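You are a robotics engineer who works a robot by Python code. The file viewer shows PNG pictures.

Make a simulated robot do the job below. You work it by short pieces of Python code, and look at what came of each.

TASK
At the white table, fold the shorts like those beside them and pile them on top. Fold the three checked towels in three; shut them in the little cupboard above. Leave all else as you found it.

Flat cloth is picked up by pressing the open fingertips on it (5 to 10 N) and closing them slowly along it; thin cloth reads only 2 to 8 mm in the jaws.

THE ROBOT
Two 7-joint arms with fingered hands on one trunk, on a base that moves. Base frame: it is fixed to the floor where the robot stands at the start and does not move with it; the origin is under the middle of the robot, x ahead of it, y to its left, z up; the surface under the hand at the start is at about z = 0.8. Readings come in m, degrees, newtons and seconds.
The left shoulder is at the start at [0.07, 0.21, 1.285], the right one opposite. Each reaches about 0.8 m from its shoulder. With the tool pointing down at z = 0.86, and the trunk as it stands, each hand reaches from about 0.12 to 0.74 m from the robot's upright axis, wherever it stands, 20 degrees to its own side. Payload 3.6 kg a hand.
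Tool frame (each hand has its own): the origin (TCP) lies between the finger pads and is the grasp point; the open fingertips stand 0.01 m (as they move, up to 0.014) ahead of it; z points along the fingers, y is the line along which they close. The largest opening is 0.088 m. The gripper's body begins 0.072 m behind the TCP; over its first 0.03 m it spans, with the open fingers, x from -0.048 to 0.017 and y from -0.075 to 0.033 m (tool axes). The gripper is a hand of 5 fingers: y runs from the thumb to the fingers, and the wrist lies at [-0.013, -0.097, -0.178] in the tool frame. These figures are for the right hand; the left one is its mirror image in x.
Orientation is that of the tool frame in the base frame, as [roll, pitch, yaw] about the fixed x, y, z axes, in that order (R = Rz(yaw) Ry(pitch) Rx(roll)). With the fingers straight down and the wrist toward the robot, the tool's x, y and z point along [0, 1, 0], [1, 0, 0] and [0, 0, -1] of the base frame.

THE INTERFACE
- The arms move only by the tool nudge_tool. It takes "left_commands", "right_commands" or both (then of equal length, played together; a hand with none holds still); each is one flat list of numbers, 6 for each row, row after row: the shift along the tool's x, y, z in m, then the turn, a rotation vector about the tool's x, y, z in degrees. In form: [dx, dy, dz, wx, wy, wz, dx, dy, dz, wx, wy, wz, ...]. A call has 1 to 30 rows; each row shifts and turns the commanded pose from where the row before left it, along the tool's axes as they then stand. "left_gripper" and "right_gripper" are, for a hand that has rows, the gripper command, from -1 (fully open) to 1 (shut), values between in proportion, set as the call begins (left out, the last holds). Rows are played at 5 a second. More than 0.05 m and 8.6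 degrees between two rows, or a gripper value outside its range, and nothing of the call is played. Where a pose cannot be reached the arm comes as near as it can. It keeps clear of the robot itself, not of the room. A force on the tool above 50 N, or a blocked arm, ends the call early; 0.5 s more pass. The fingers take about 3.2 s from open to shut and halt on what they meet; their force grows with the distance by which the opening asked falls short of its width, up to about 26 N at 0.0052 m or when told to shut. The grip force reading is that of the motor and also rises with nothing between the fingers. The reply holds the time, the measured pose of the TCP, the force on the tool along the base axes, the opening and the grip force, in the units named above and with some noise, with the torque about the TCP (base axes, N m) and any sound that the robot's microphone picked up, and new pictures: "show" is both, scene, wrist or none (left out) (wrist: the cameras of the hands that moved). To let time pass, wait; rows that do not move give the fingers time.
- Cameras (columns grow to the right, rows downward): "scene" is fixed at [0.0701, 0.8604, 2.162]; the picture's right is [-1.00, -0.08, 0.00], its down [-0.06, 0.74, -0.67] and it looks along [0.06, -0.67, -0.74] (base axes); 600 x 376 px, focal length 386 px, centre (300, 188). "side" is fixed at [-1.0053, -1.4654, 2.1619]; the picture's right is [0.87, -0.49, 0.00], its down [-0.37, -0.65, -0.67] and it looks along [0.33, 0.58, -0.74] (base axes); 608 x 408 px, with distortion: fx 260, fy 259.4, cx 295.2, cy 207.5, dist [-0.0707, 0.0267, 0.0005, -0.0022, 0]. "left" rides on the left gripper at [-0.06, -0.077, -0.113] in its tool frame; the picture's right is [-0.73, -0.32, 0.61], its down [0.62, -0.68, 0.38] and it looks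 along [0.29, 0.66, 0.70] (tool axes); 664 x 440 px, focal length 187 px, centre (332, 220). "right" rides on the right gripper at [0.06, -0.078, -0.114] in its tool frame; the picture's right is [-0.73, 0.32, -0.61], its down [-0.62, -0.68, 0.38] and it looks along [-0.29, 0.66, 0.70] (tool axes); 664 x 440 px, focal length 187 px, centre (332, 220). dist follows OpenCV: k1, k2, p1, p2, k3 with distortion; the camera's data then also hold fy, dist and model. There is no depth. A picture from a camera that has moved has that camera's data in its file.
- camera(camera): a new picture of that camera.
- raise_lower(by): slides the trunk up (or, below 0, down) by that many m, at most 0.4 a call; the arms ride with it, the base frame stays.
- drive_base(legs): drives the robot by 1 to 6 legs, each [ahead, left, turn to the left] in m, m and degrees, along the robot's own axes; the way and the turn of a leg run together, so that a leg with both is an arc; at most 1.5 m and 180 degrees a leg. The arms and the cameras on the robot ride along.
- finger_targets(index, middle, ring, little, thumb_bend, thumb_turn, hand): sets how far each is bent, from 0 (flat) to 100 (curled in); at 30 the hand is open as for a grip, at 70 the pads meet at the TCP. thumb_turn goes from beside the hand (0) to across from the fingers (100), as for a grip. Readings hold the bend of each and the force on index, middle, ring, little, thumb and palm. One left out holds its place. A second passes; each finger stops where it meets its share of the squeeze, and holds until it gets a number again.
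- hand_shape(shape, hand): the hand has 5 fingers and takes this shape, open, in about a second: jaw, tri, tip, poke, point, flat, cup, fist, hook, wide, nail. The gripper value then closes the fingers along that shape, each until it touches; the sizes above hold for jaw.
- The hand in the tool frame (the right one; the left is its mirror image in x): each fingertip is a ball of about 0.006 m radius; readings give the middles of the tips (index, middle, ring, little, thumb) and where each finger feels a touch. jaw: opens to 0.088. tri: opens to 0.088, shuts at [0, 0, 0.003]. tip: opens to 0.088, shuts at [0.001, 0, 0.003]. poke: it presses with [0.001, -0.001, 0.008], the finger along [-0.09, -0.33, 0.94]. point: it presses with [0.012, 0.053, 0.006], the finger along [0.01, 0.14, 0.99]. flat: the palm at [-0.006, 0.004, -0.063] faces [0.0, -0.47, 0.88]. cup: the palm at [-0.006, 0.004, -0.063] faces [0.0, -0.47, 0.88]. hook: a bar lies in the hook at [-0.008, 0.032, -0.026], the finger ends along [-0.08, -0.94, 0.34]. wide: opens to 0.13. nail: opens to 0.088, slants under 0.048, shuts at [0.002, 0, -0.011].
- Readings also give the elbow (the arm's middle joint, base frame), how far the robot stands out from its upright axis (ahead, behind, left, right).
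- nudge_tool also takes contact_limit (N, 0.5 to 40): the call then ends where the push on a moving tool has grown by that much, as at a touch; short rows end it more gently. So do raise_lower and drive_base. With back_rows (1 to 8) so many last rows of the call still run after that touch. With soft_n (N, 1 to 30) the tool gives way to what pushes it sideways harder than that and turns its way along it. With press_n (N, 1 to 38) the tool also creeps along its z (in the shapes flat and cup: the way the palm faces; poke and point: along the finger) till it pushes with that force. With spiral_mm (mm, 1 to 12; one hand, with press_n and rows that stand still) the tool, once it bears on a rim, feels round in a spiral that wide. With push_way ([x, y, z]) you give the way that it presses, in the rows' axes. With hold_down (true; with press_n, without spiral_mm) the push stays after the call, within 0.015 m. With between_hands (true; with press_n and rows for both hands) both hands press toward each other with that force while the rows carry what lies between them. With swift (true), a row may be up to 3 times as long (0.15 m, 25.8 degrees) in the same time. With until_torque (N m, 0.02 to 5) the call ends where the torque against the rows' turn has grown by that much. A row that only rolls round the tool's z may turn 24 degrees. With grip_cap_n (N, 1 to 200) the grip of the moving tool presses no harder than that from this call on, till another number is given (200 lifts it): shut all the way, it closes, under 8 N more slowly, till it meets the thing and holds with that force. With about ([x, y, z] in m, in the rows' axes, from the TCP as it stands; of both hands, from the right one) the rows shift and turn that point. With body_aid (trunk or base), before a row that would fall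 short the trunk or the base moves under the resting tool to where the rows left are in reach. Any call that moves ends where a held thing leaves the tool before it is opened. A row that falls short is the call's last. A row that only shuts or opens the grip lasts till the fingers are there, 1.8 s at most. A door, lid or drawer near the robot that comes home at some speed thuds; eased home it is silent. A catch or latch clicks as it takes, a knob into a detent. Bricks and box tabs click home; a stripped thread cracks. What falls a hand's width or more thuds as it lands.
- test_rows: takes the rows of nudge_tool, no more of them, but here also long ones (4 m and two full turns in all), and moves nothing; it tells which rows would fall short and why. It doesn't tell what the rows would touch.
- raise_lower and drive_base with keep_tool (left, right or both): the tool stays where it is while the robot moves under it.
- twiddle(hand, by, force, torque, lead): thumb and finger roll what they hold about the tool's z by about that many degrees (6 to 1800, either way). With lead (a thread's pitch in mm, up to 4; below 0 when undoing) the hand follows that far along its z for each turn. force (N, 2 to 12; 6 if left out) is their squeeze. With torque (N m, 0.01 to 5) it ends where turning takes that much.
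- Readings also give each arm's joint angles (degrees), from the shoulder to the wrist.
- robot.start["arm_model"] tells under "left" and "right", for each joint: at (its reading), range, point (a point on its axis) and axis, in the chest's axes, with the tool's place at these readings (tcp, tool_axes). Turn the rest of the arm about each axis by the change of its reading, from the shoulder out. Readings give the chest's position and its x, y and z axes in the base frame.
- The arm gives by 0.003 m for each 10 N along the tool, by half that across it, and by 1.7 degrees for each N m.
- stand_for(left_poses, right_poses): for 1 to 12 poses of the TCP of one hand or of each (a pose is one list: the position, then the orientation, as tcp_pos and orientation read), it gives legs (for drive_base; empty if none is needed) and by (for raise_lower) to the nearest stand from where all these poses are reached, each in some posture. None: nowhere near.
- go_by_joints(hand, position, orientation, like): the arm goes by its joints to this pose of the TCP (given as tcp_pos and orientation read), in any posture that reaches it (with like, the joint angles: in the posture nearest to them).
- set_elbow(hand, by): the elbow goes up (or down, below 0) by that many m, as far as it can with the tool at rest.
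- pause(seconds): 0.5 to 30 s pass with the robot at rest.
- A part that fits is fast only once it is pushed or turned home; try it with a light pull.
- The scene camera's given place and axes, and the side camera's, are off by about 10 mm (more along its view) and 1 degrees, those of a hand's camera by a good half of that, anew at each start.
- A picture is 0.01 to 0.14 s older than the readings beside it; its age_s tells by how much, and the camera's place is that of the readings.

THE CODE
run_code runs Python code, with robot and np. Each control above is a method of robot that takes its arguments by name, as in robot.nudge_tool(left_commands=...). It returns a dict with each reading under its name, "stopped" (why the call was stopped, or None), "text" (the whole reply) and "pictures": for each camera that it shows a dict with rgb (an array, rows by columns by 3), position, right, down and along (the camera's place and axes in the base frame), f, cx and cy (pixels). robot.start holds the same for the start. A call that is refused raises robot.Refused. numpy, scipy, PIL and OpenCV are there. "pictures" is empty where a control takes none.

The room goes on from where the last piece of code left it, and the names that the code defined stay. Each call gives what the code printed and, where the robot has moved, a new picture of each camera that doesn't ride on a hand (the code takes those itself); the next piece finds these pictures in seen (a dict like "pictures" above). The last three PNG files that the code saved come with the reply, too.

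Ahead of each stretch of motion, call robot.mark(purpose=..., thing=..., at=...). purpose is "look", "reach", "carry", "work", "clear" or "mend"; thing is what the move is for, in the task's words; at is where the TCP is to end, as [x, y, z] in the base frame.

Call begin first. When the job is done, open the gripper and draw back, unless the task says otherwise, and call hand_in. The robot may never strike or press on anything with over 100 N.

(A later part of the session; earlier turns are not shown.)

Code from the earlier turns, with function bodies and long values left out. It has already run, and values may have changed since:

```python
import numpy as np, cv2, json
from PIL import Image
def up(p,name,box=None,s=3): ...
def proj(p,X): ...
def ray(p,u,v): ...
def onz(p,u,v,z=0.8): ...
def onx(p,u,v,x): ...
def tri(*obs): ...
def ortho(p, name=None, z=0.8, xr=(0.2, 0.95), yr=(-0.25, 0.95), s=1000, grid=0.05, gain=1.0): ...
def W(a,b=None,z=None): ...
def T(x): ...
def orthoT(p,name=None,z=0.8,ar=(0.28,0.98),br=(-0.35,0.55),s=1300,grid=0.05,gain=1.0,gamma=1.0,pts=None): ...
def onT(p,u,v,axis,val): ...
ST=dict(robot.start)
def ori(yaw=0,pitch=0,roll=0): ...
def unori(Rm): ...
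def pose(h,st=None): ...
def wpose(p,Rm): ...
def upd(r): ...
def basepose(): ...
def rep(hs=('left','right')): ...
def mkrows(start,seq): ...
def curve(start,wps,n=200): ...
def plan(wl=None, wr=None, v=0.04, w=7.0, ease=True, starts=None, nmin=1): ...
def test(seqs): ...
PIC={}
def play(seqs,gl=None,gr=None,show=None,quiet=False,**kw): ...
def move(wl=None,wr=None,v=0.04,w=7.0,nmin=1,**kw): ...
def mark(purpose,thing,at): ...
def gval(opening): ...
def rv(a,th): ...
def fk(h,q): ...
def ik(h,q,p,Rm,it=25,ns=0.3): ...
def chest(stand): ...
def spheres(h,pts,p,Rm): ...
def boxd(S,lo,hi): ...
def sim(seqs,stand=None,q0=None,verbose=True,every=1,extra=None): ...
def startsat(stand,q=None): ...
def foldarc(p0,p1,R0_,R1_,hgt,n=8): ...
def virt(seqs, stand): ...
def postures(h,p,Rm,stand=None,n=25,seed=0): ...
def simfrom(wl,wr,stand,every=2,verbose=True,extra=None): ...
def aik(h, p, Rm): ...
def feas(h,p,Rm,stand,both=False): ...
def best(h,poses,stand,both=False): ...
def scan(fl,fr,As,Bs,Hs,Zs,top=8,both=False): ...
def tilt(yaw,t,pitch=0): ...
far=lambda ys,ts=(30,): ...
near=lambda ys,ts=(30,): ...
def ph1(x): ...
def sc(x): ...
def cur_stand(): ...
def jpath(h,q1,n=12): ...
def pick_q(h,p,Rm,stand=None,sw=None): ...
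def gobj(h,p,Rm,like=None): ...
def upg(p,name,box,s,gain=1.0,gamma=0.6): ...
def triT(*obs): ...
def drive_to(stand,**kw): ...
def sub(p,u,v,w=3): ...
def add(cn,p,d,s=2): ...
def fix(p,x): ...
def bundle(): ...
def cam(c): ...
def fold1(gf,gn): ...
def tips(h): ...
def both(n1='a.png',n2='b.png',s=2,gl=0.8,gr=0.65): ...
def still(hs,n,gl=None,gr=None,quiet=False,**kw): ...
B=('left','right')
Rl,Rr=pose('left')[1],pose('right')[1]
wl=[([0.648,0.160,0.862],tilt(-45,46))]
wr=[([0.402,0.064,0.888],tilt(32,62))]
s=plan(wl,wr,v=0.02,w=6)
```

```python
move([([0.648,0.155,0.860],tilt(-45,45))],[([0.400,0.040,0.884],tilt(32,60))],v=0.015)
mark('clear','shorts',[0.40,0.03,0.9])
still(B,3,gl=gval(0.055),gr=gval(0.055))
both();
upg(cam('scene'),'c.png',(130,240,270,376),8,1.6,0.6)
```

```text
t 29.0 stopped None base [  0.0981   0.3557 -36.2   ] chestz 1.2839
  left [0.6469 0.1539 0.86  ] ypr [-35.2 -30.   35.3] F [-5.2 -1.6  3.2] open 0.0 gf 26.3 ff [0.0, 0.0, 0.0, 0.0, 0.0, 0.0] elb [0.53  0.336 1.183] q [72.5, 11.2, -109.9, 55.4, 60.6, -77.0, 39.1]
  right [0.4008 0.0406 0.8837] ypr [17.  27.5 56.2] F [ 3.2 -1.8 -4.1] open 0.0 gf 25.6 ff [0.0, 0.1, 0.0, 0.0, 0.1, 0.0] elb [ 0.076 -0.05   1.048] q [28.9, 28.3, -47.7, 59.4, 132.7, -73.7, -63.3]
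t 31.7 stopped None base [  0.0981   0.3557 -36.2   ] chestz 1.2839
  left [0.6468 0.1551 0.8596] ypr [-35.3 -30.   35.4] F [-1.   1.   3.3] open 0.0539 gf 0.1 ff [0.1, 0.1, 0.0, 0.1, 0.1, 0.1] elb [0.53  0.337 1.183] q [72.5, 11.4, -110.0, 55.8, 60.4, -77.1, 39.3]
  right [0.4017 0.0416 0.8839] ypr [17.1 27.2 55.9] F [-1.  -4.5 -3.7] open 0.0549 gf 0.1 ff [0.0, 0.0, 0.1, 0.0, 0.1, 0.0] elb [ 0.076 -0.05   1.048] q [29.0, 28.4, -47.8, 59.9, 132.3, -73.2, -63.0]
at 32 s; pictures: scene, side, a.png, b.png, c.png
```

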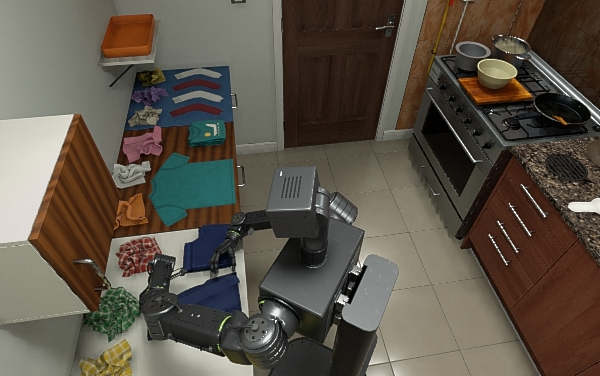

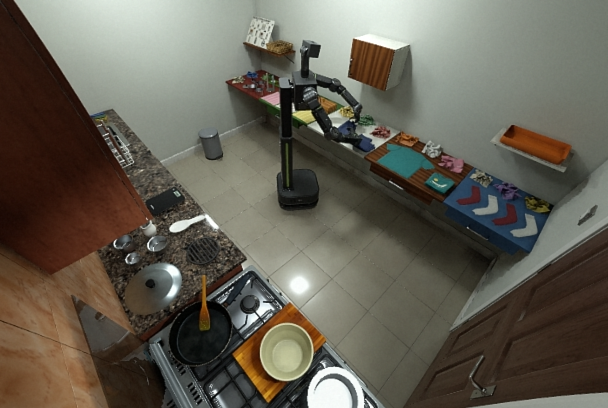

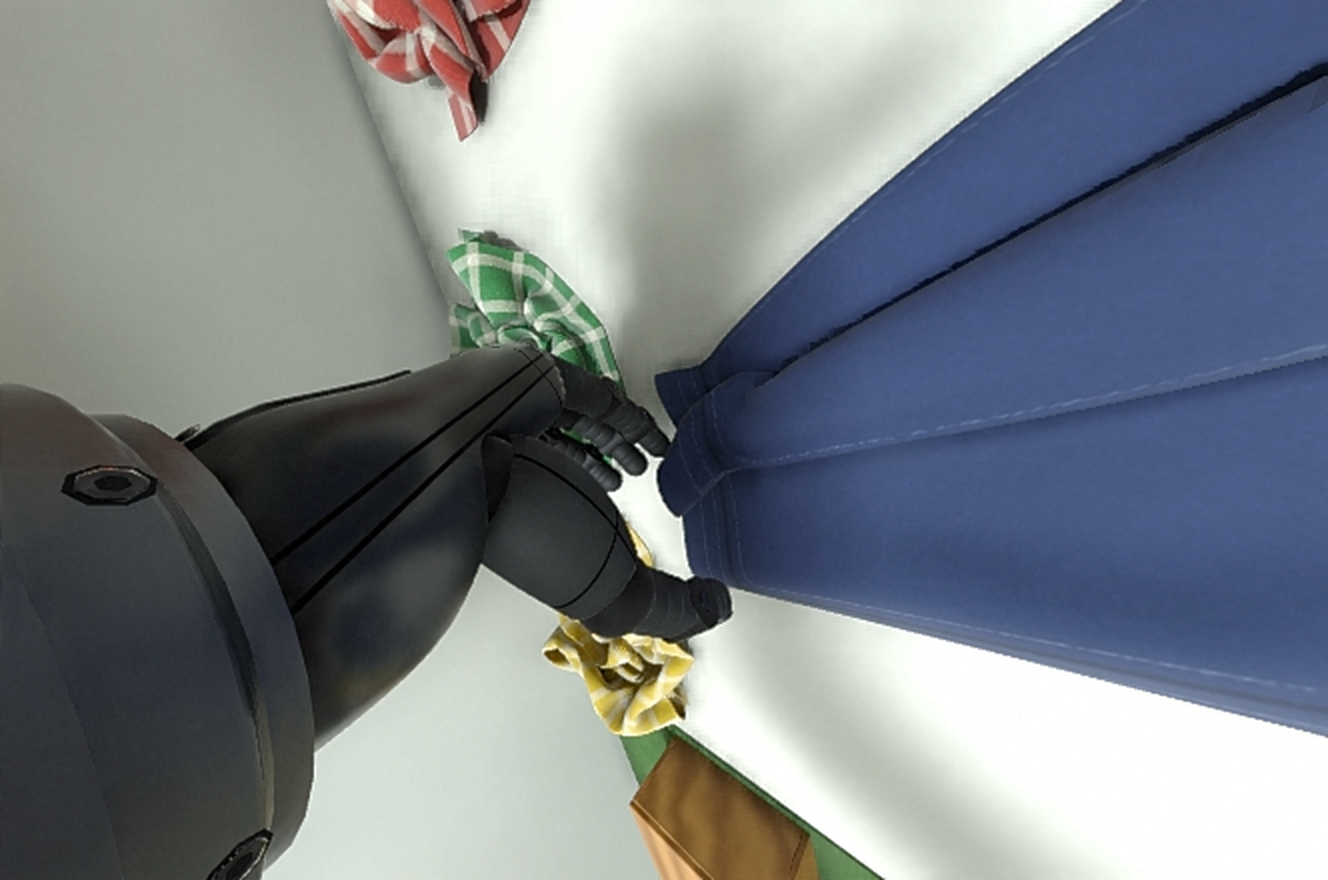

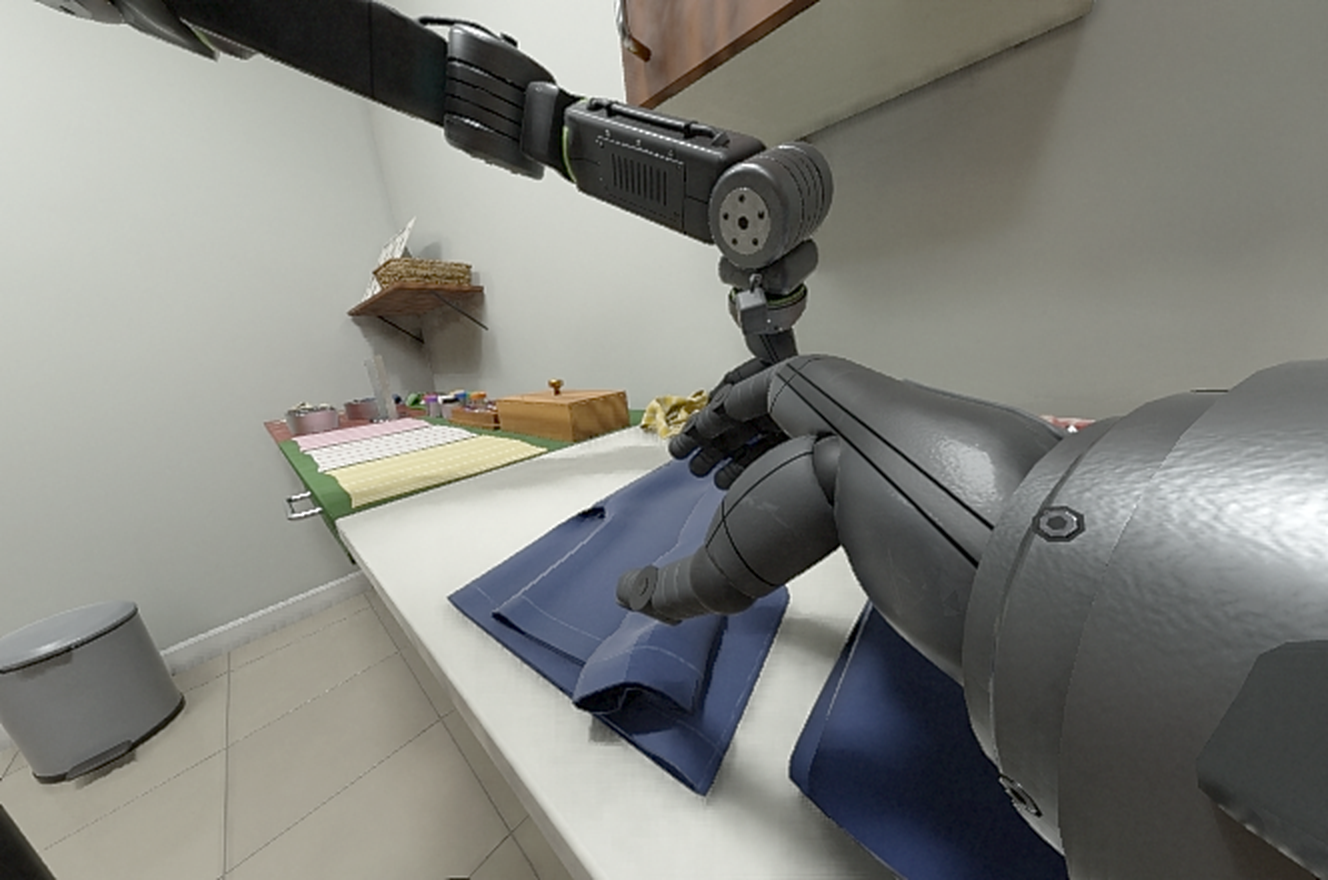

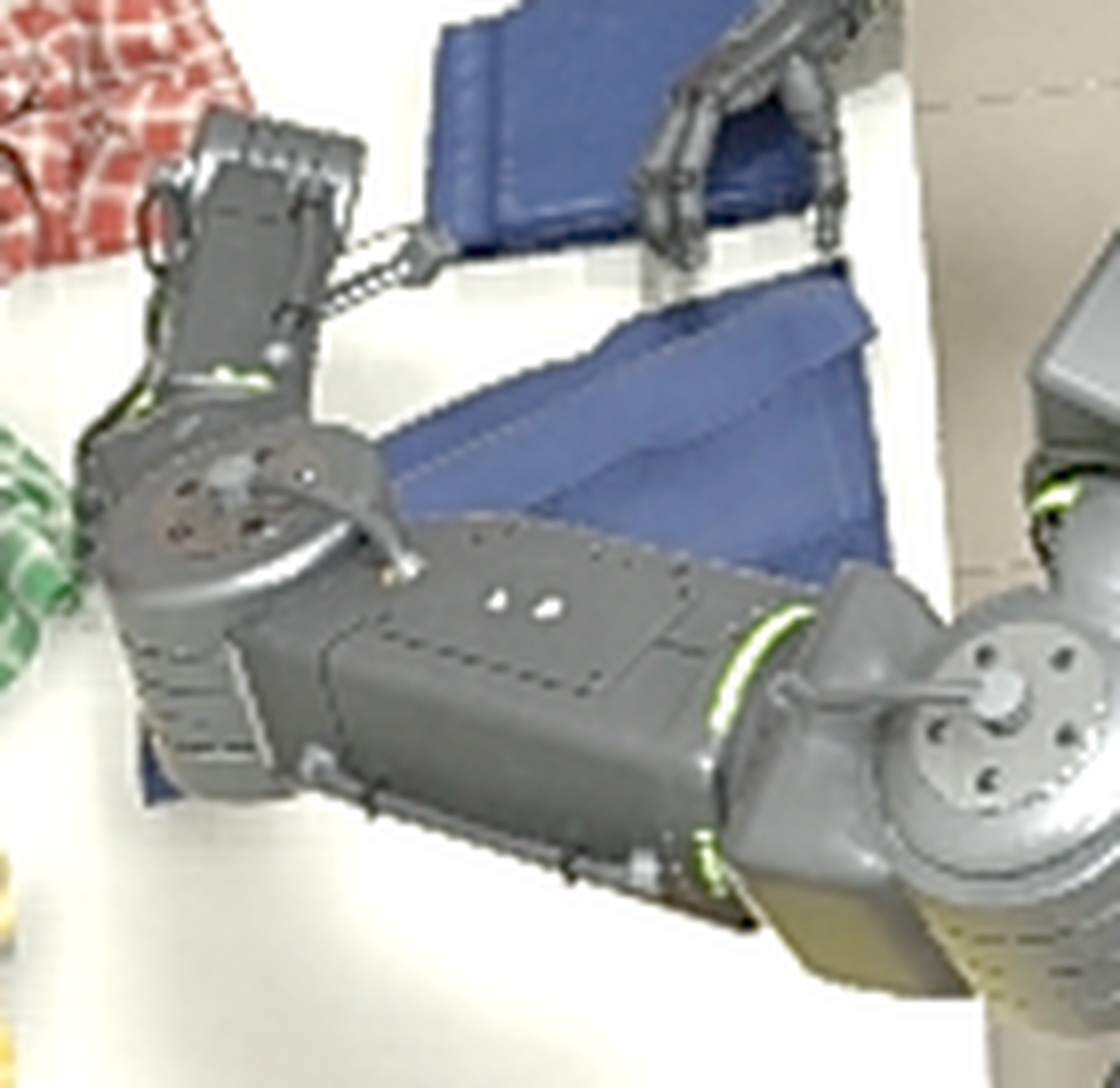

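```python
k=dict(z=0.815,gamma=0.6,ar=(0.3,0.75),br=(-0.1,0.3),s=2000)
orthoT(PIC['right'],'a.png',**k);orthoT(PIC['left'],'b.png',**k);orthoT(PIC['scene'],'c.png',gain=1.5,**k);
```

```text
at 32 s; pictures: a.png, b.png, c.png
```

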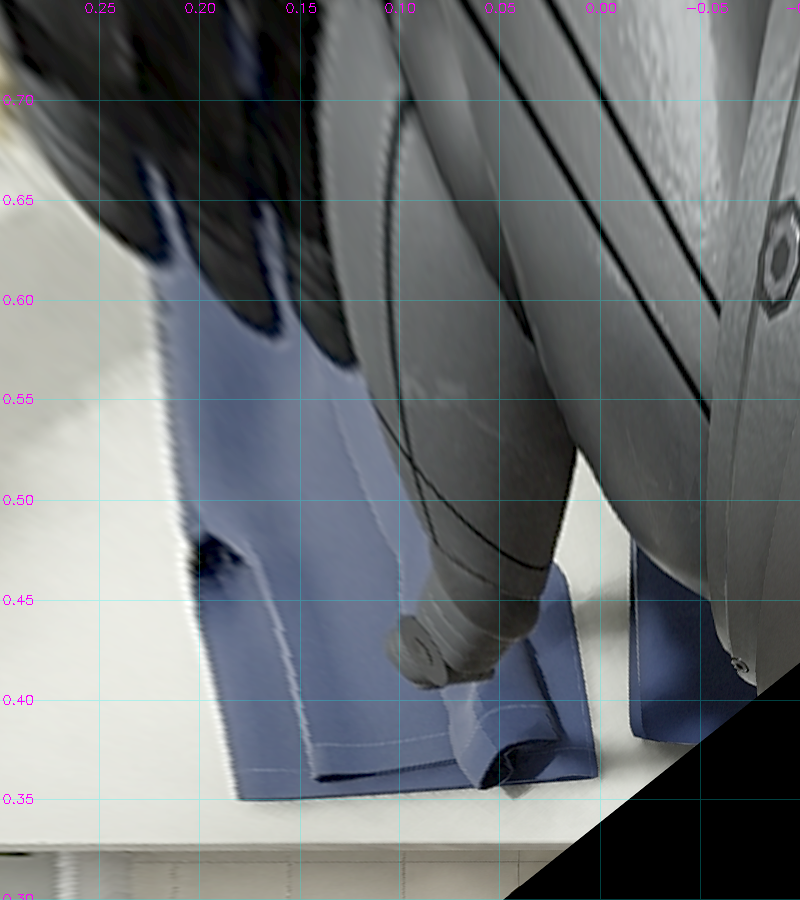

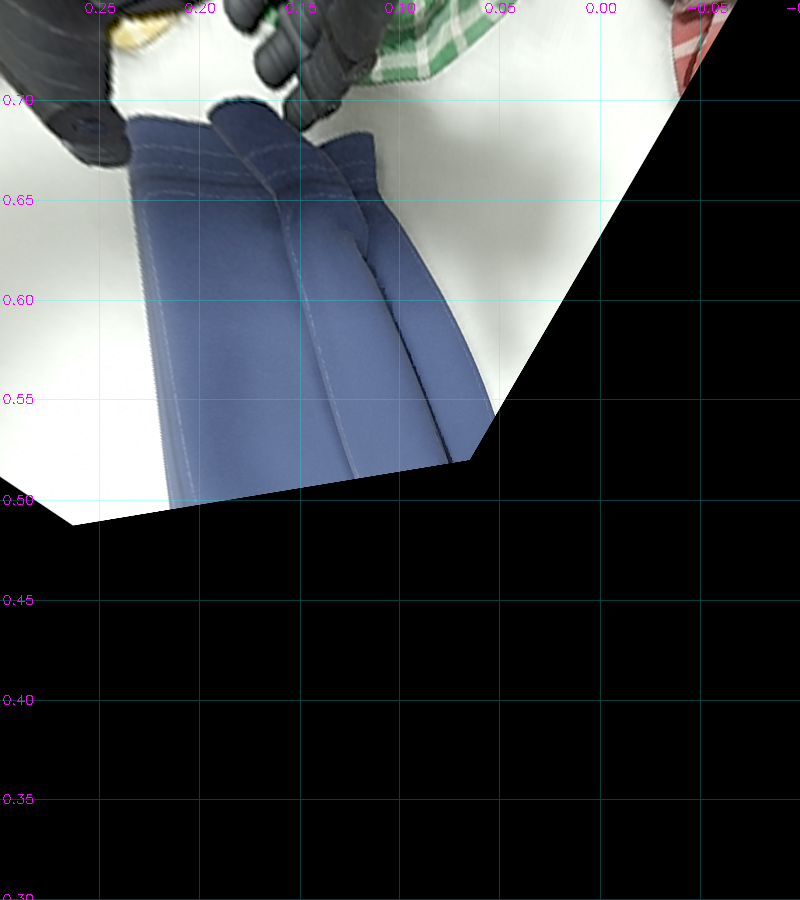

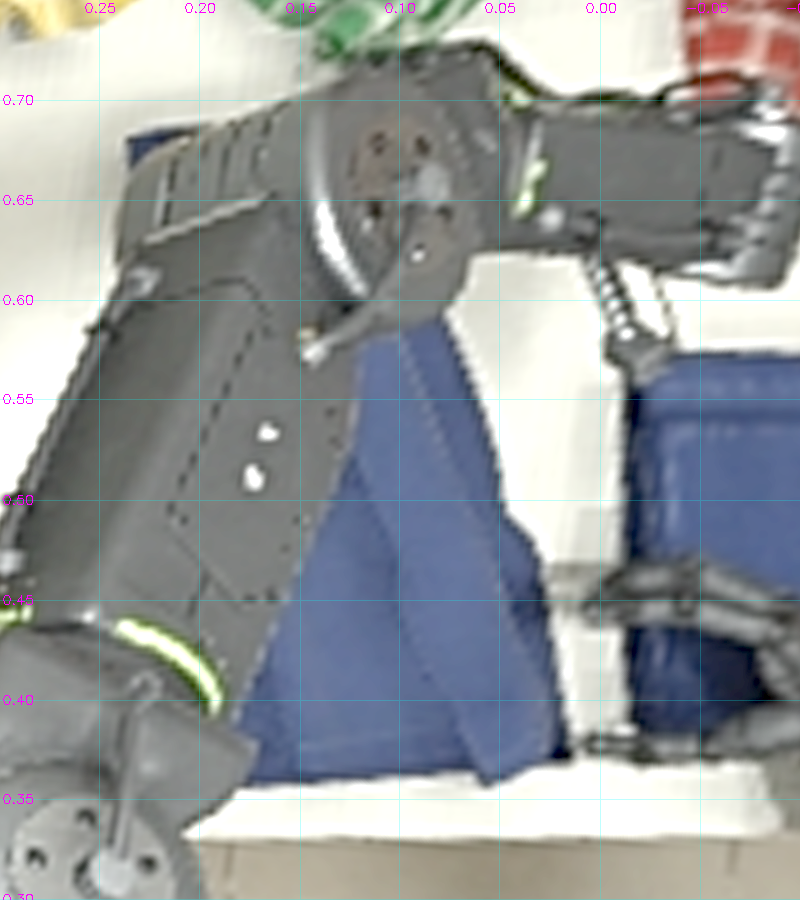

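```python
L4,R4=PIC['left'],PIC['right']
wl=[([0.655,0.185,0.885],ori(-40))]; wr=[([0.41,0.085,0.895],ori(25))]
s=plan(wl,wr,v=0.03,w=8); print(test(s).split('\n')[0])
mark('mend','shorts',[0.655,0.185,0.885])
play(s,gl=gval(0.04),gr=gval(0.04))
L5,R5=both()
```

```text
every row is in reach
t 34.9 stopped None base [  0.0981   0.3557 -36.2   ] chestz 1.2842
  left [0.6562 0.1859 0.8842] ypr [-40.1  -0.2  -0.1] F [-0.1 -0.3 -0.5] open 0.0403 gf 0.1 ff [0.0, 0.1, 0.0, 0.0, 0.0, 0.0] elb [0.573 0.516 1.203] q [71.3, 46.5, -105.6, 96.7, 31.0, -46.7, 77.1]
  right [0.4092 0.0843 0.8957] ypr [24.9  0.   0.1] F [ 0.7 -0.7 -0.2] open 0.0399 gf 0.1 ff [0.0, 0.1, 0.0, 0.1, 0.0, 0.1] elb [ 0.062 -0.097  1.093] q [39.2, 39.1, -70.7, 113.0, 44.9, -53.4, 7.2]
at 35 s; pictures: scene, side, a.png, b.png
```

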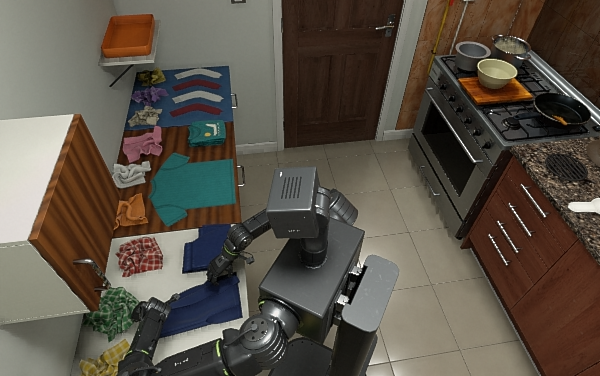

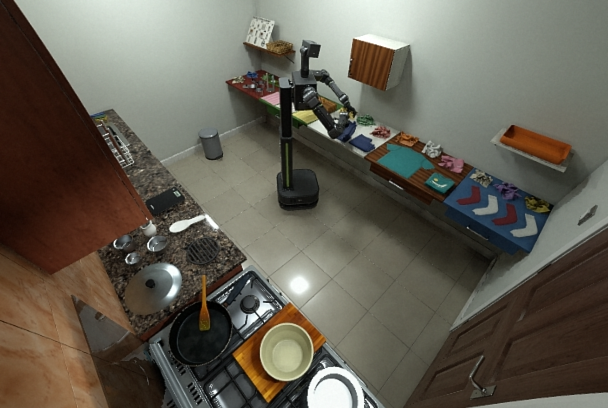

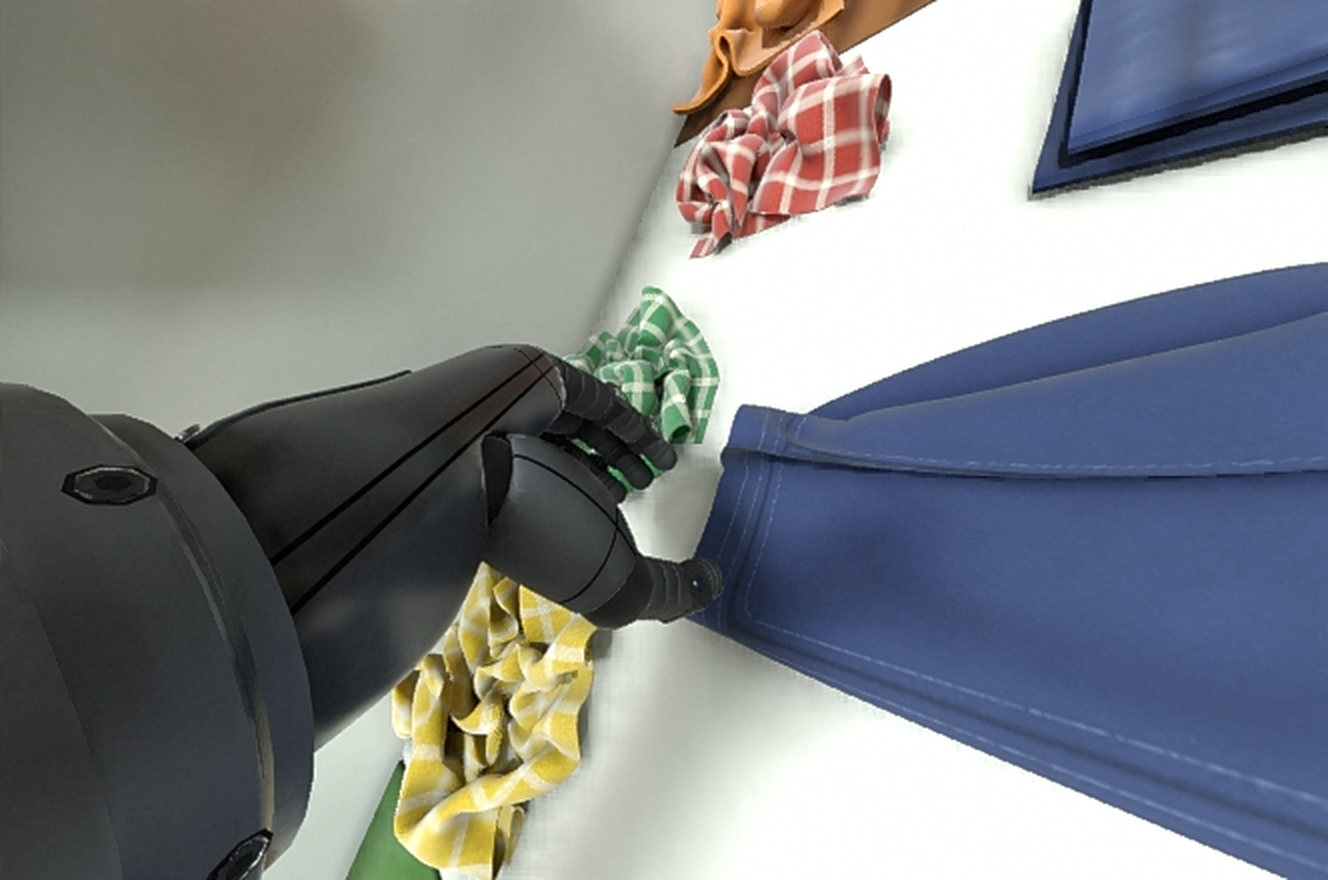

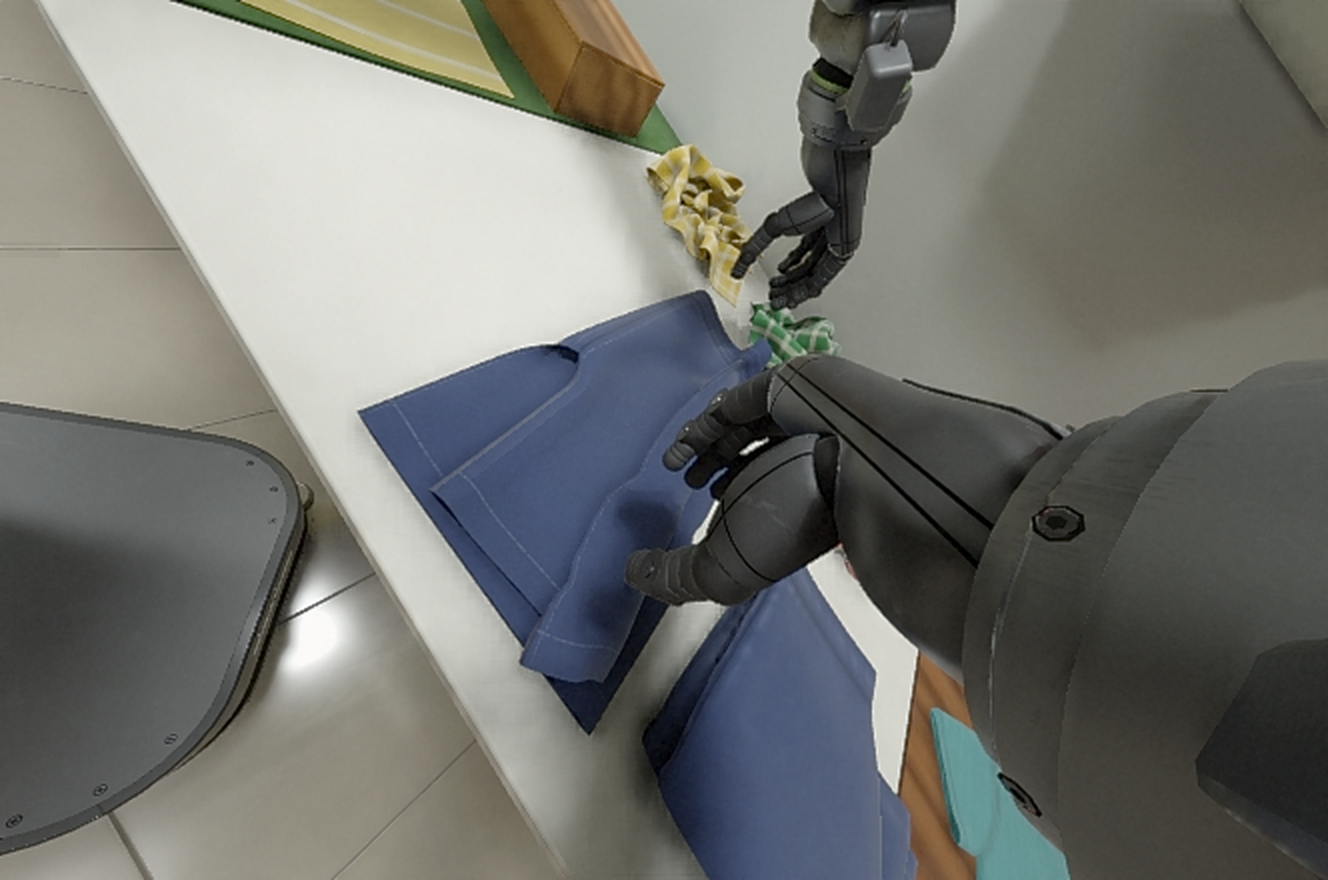

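```python
k=dict(z=0.815,gamma=0.6,ar=(0.3,0.75),br=(-0.1,0.3),s=2000)
Image.fromarray(np.hstack([orthoT(L5,**k),orthoT(R5,**k)])).save('a.png')
upg(L5,'b.png',(330,170,450,290),8,1.5,0.6);upg(R5,'c.png',(170,130,400,380),4,1.8,0.6)
print(T(L5['position']),T(R5['position']))
print('hem tip',triT((R5,519/2,663/2),(R4,574/2,705/2)))
print('top inner hem',triT((R5,429/2,491/2),(R4,491/2,617/2)))
print('low inner hem',triT((R5,358/2,411/2),(R4,448/2,598/2)))
print('low outer hem',triT((R5,590/2,734/2),(R4,704/2,795/2)))
```

```text
[0.5631 0.1921 0.9945] [0.309  0.1057 1.0131]
hem tip (array([0.3549, 0.0588, 0.8158]), [[-0.2, 0.1], [0.2, -0.2]])
top inner hem (array([0.3615, 0.1493, 0.8087]), [[-0.6, 0.2], [0.5, -0.3]])
low inner hem (array([0.3549, 0.2005, 0.8029]), [[-0.5, 0.1], [0.4, -0.2]])
low outer hem (array([0.3675, 0.0059, 0.8039]), [[-0.5, 0.3], [0.6, -0.8]])
at 35 s; pictures: a.png, b.png, c.png
```

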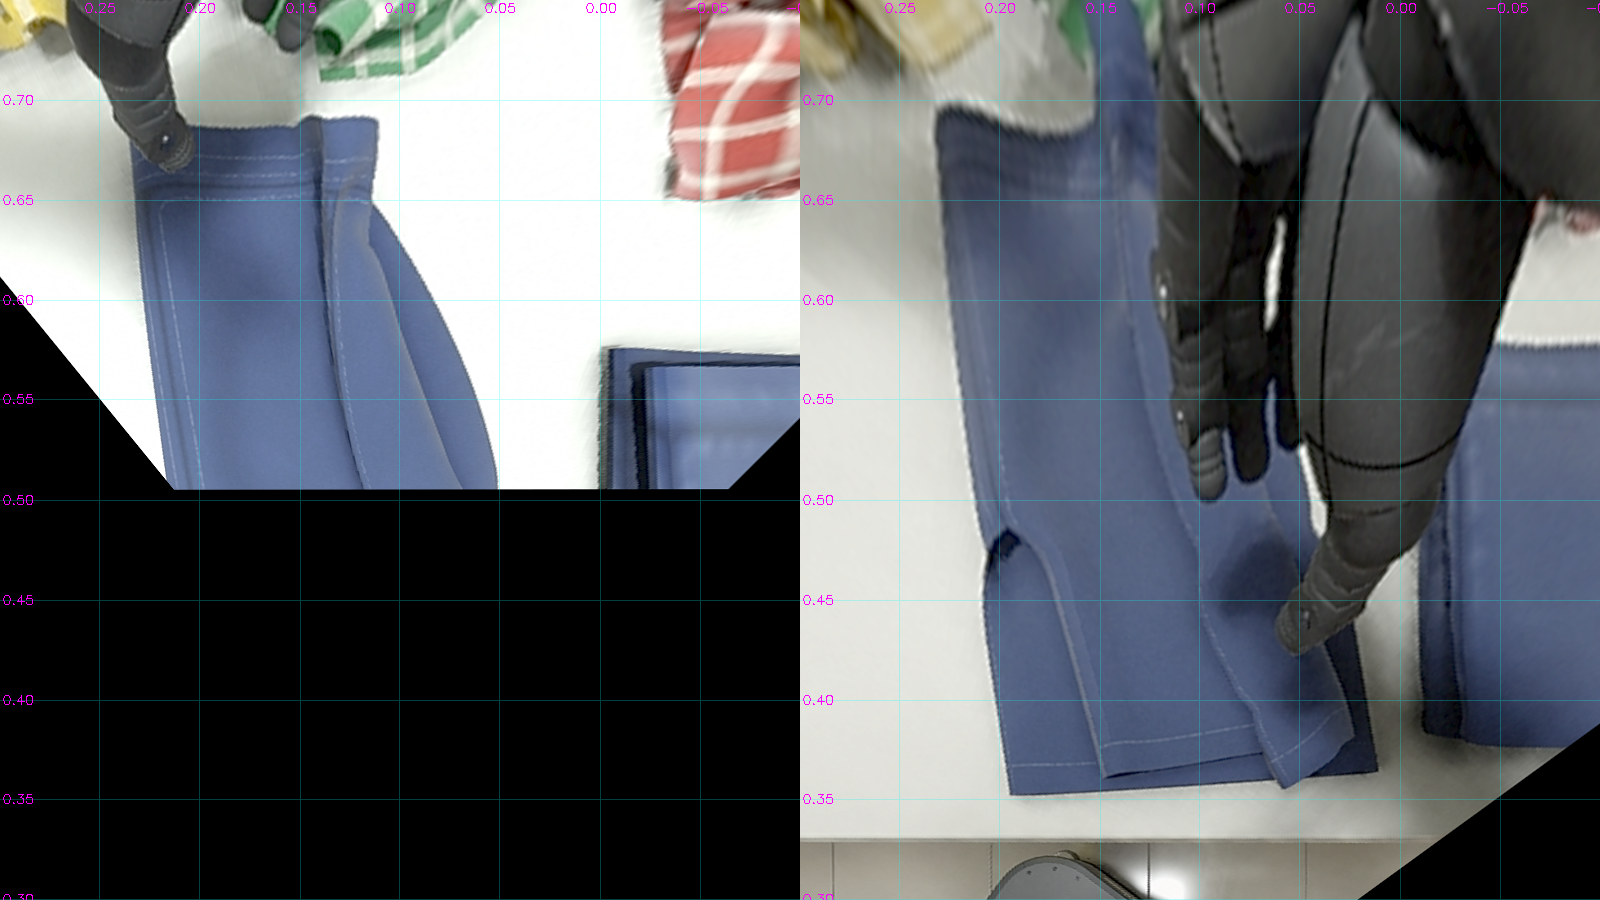

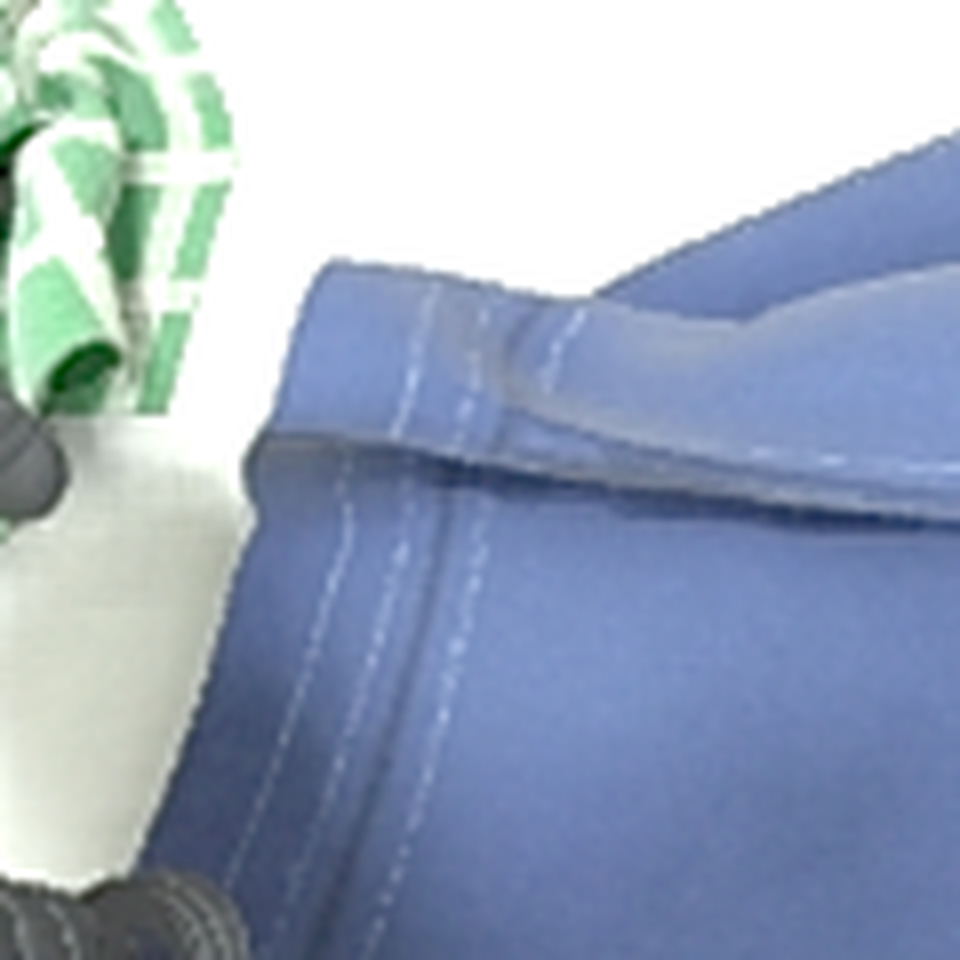

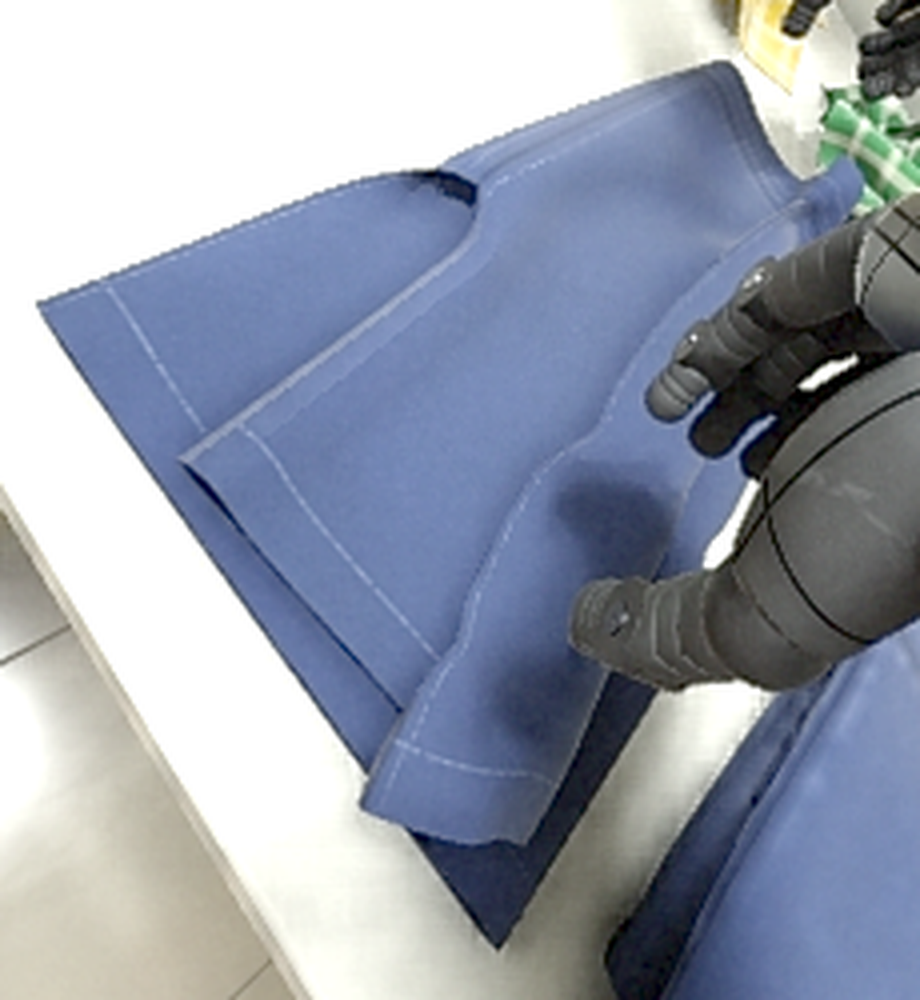

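```python
HR=np.array([0.520,0.058,0.816]);HL=np.array([0.535,0.165,0.826])
wl=[(HL+[0.02,0.005,0.03],ori(-32)),(HL,ori(-30))]; wr=[(HR+[-0.015,0,0.035],ori(22)),(HR,ori(20))]
s=plan(wl,wr,v=0.03); t=test(s); print(t.split('\n')[0]); sim(s)
if t.startswith('every'):
    mark('mend','shorts',HL)
    play(s,gr=gval(0.05))
    still(('right',),2,press_n=8,hold_down=True)
    still(('left',),2,press_n=3)
    both();
```

```text
every row is in reach
 err 0.000 margin 9 arms 0.026 cup 0.114 body 0.139 table 0.076  | qL [ 41.  35. -83. 102.   8. -72.  86.] qR [ 44.  20. -73.  74.  53. -41.  -6.]
t 36.9 stopped None base [  0.0981   0.3557 -36.2   ] chestz 1.2835
  left [0.5354 0.1647 0.8256] ypr [-29.9   0.1   0.1] F [-0.8 -0.2  0.8] open 0.0403 gf 0.0 ff [0.0, 0.0, 0.0, 0.0, 0.0, 0.0] elb [0.548 0.47  1.135] q [58.1, 34.6, -104.7, 103.0, 14.0, -69.4, 101.6]
  right [0.5198 0.0579 0.8162] ypr [20.3  0.2  0. ] F [-0.7 -0.6  0.2] open 0.0479 gf 0.0 ff [0.0, 0.0, 0.0, 0.1, 0.0, 0.0] elb [ 0.155 -0.045  1.074] q [43.7, 19.5, -72.7, 74.6, 51.7, -41.0, -5.7]
t 37.7 stopped None base [  0.0981   0.3557 -36.2   ] chestz 1.2835
  right [0.5201 0.0575 0.811 ] ypr [20.3  0.2  0. ] F [ 0.5 -0.1  0.9] open 0.0479 gf 0.1 ff [0.1, 0.1, 0.1, 0.1, 0.1, 0.0] elb [ 0.155 -0.043  1.072] q [43.4, 19.1, -72.8, 73.5, 51.9, -40.2, -6.4]
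t 38.8 stopped None base [  0.0981   0.3557 -36.2   ] chestz 1.2836
  left [0.5347 0.1647 0.8251] ypr [-29.9   0.1   0.1] F [-0.3 -0.4  0.9] open 0.0403 gf 0.1 ff [0.1, 0.1, 0.0, 0.1, 0.1, 0.1] elb [0.547 0.47  1.135] q [58.0, 34.5, -104.7, 102.7, 14.0, -69.2, 101.5]
at 39 s; pictures: scene, side, a.png, b.png
```

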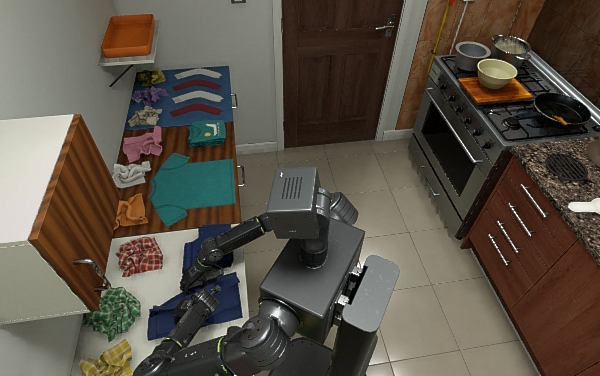

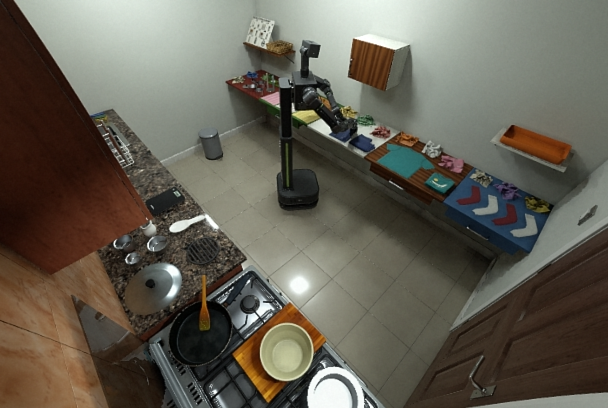

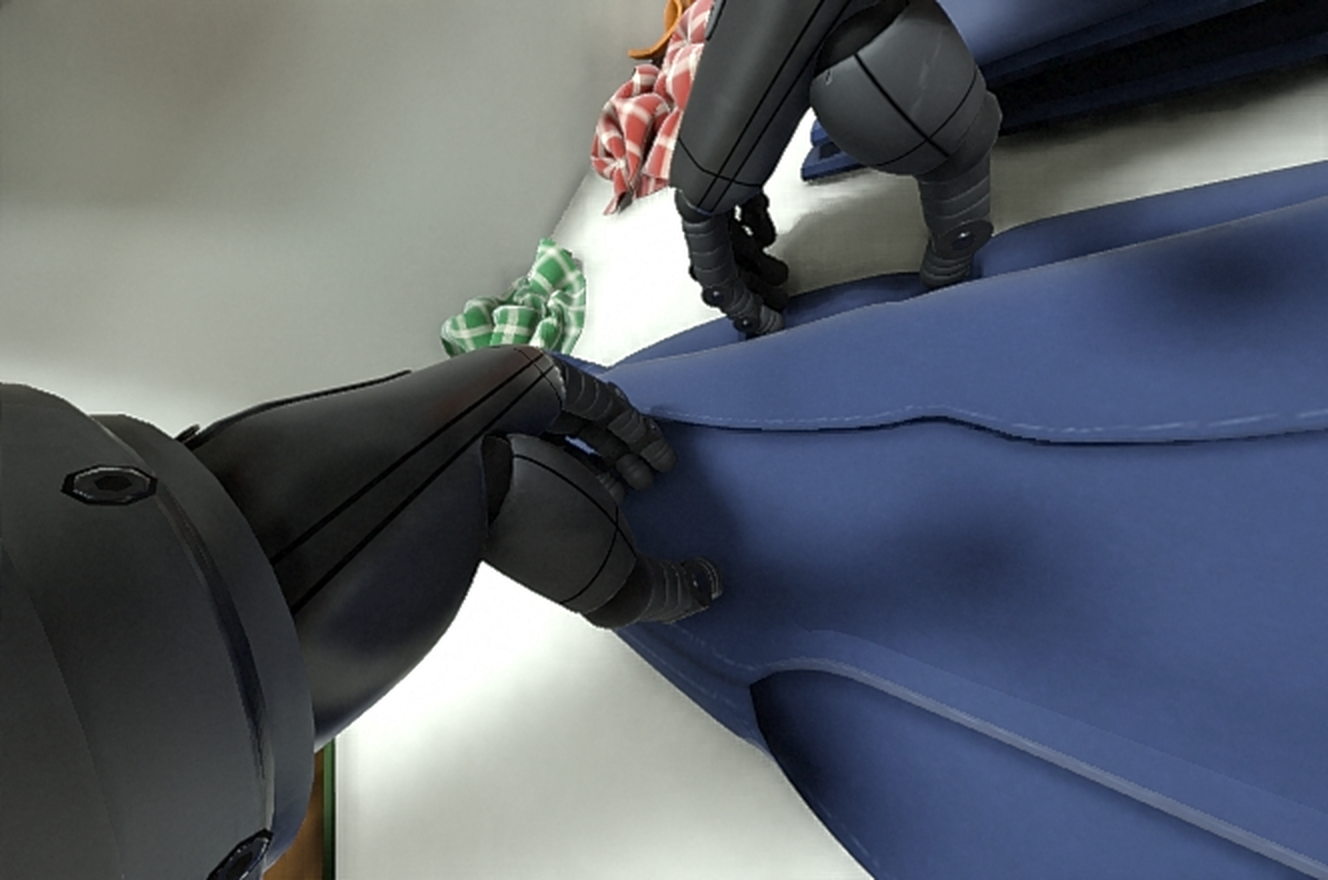

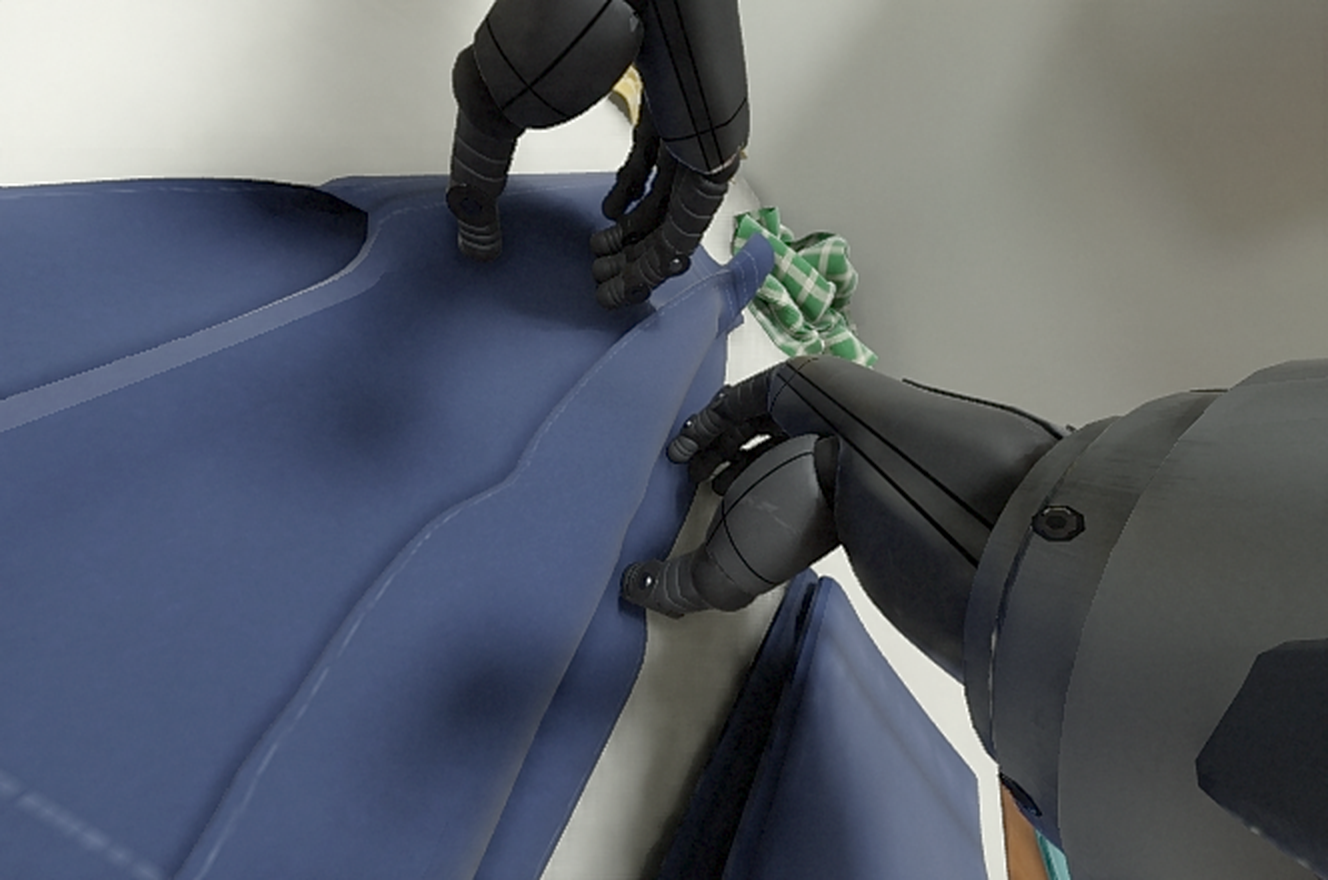

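```python
r=still(('right',),4,press_n=8,hold_down=True)
p,Rm=pose('left')
move([([p[0],p[1],0.816],Rm)],None,v=0.01,press_n=2.5,nmin=4)
rep()
```

```text
t 40.3 stopped None base [  0.0981   0.3557 -36.2   ] chestz 1.2835
  right [0.5203 0.0578 0.8098] ypr [20.2  0.1 -0.1] F [ 0.5 -0.8  6.9] open 0.0406 gf 9.2 ff [0.0, 0.1, 0.0, 0.0, 0.1, 0.0] elb [ 0.157 -0.041  1.072] q [43.5, 18.7, -72.8, 72.7, 52.2, -40.1, -6.8]
t 41.7 stopped None base [  0.0981   0.3557 -36.2   ] chestz 1.2835
  left [0.5354 0.1651 0.8155] ypr [-29.9   0.1   0. ] F [ 0.5 -0.3  0.8] open 0.0403 gf 0.1 ff [0.1, 0.0, 0.0, 0.0, 0.0, 0.1] elb [0.544 0.468 1.13 ] q [56.9, 34.0, -104.8, 101.0, 13.0, -68.1, 101.8]
t 41.7 stopped None base [  0.0981   0.3557 -36.2   ] chestz 1.2835
  left [0.5354 0.1651 0.8155] ypr [-29.9   0.1   0. ] F [ 0.5 -0.3  0.8] open 0.0403 gf 0.1 ff [0.1, 0.0, 0.0, 0.0, 0.0, 0.1] elb [0.544 0.468 1.13 ] q [56.9, 34.0, -104.8, 101.0, 13.0, -68.1, 101.8]
  right [0.521  0.0584 0.8098] ypr [20.2  0.6 -0.1] F [ 2.2 -0.1  8.6] open 0.0276 gf 0.8 ff [0.0, 0.0, 0.0, 0.0, 0.1, 0.1] elb [ 0.155 -0.042  1.072] q [43.3, 18.8, -72.7, 72.9, 52.1, -39.6, -6.8]
at 42 s; pictures: scene, side
```

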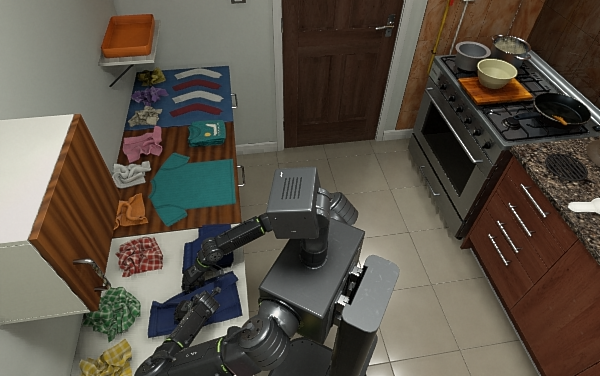

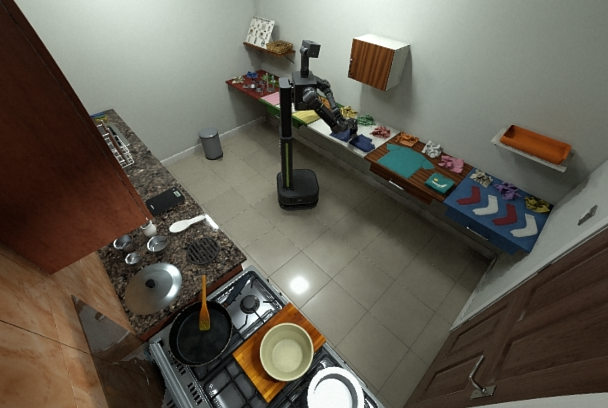

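```python
print(ST['right_fingertips'],ST['right_bend']); print(tips('right'),tips('left'))
L6,R6=both()
```

```text
[[0.0052, 0.0207, 0.0027], [-0.009, 0.0196, 0.0038], [-0.0239, 0.015, 0.0011], [-0.0361, 0.0155, -0.0112], [0.0002, -0.0179, 0.0018]] [56.0, 58.0, 62.0, 63.0, 58.0, 100.0]
[[0.5387 0.0704 0.8073]
 [0.5425 0.0567 0.8062]
 [0.5433 0.0411 0.8089]
 [0.5479 0.0298 0.8212]
 [0.5042 0.0524 0.8078]] [[0.5547 0.1476 0.8124]
 [0.5624 0.1597 0.8121]
 [0.5699 0.1717 0.8154]
 [0.578  0.1823 0.8252]
 [0.5121 0.1789 0.8135]]
at 42 s; pictures: a.png, b.png
```

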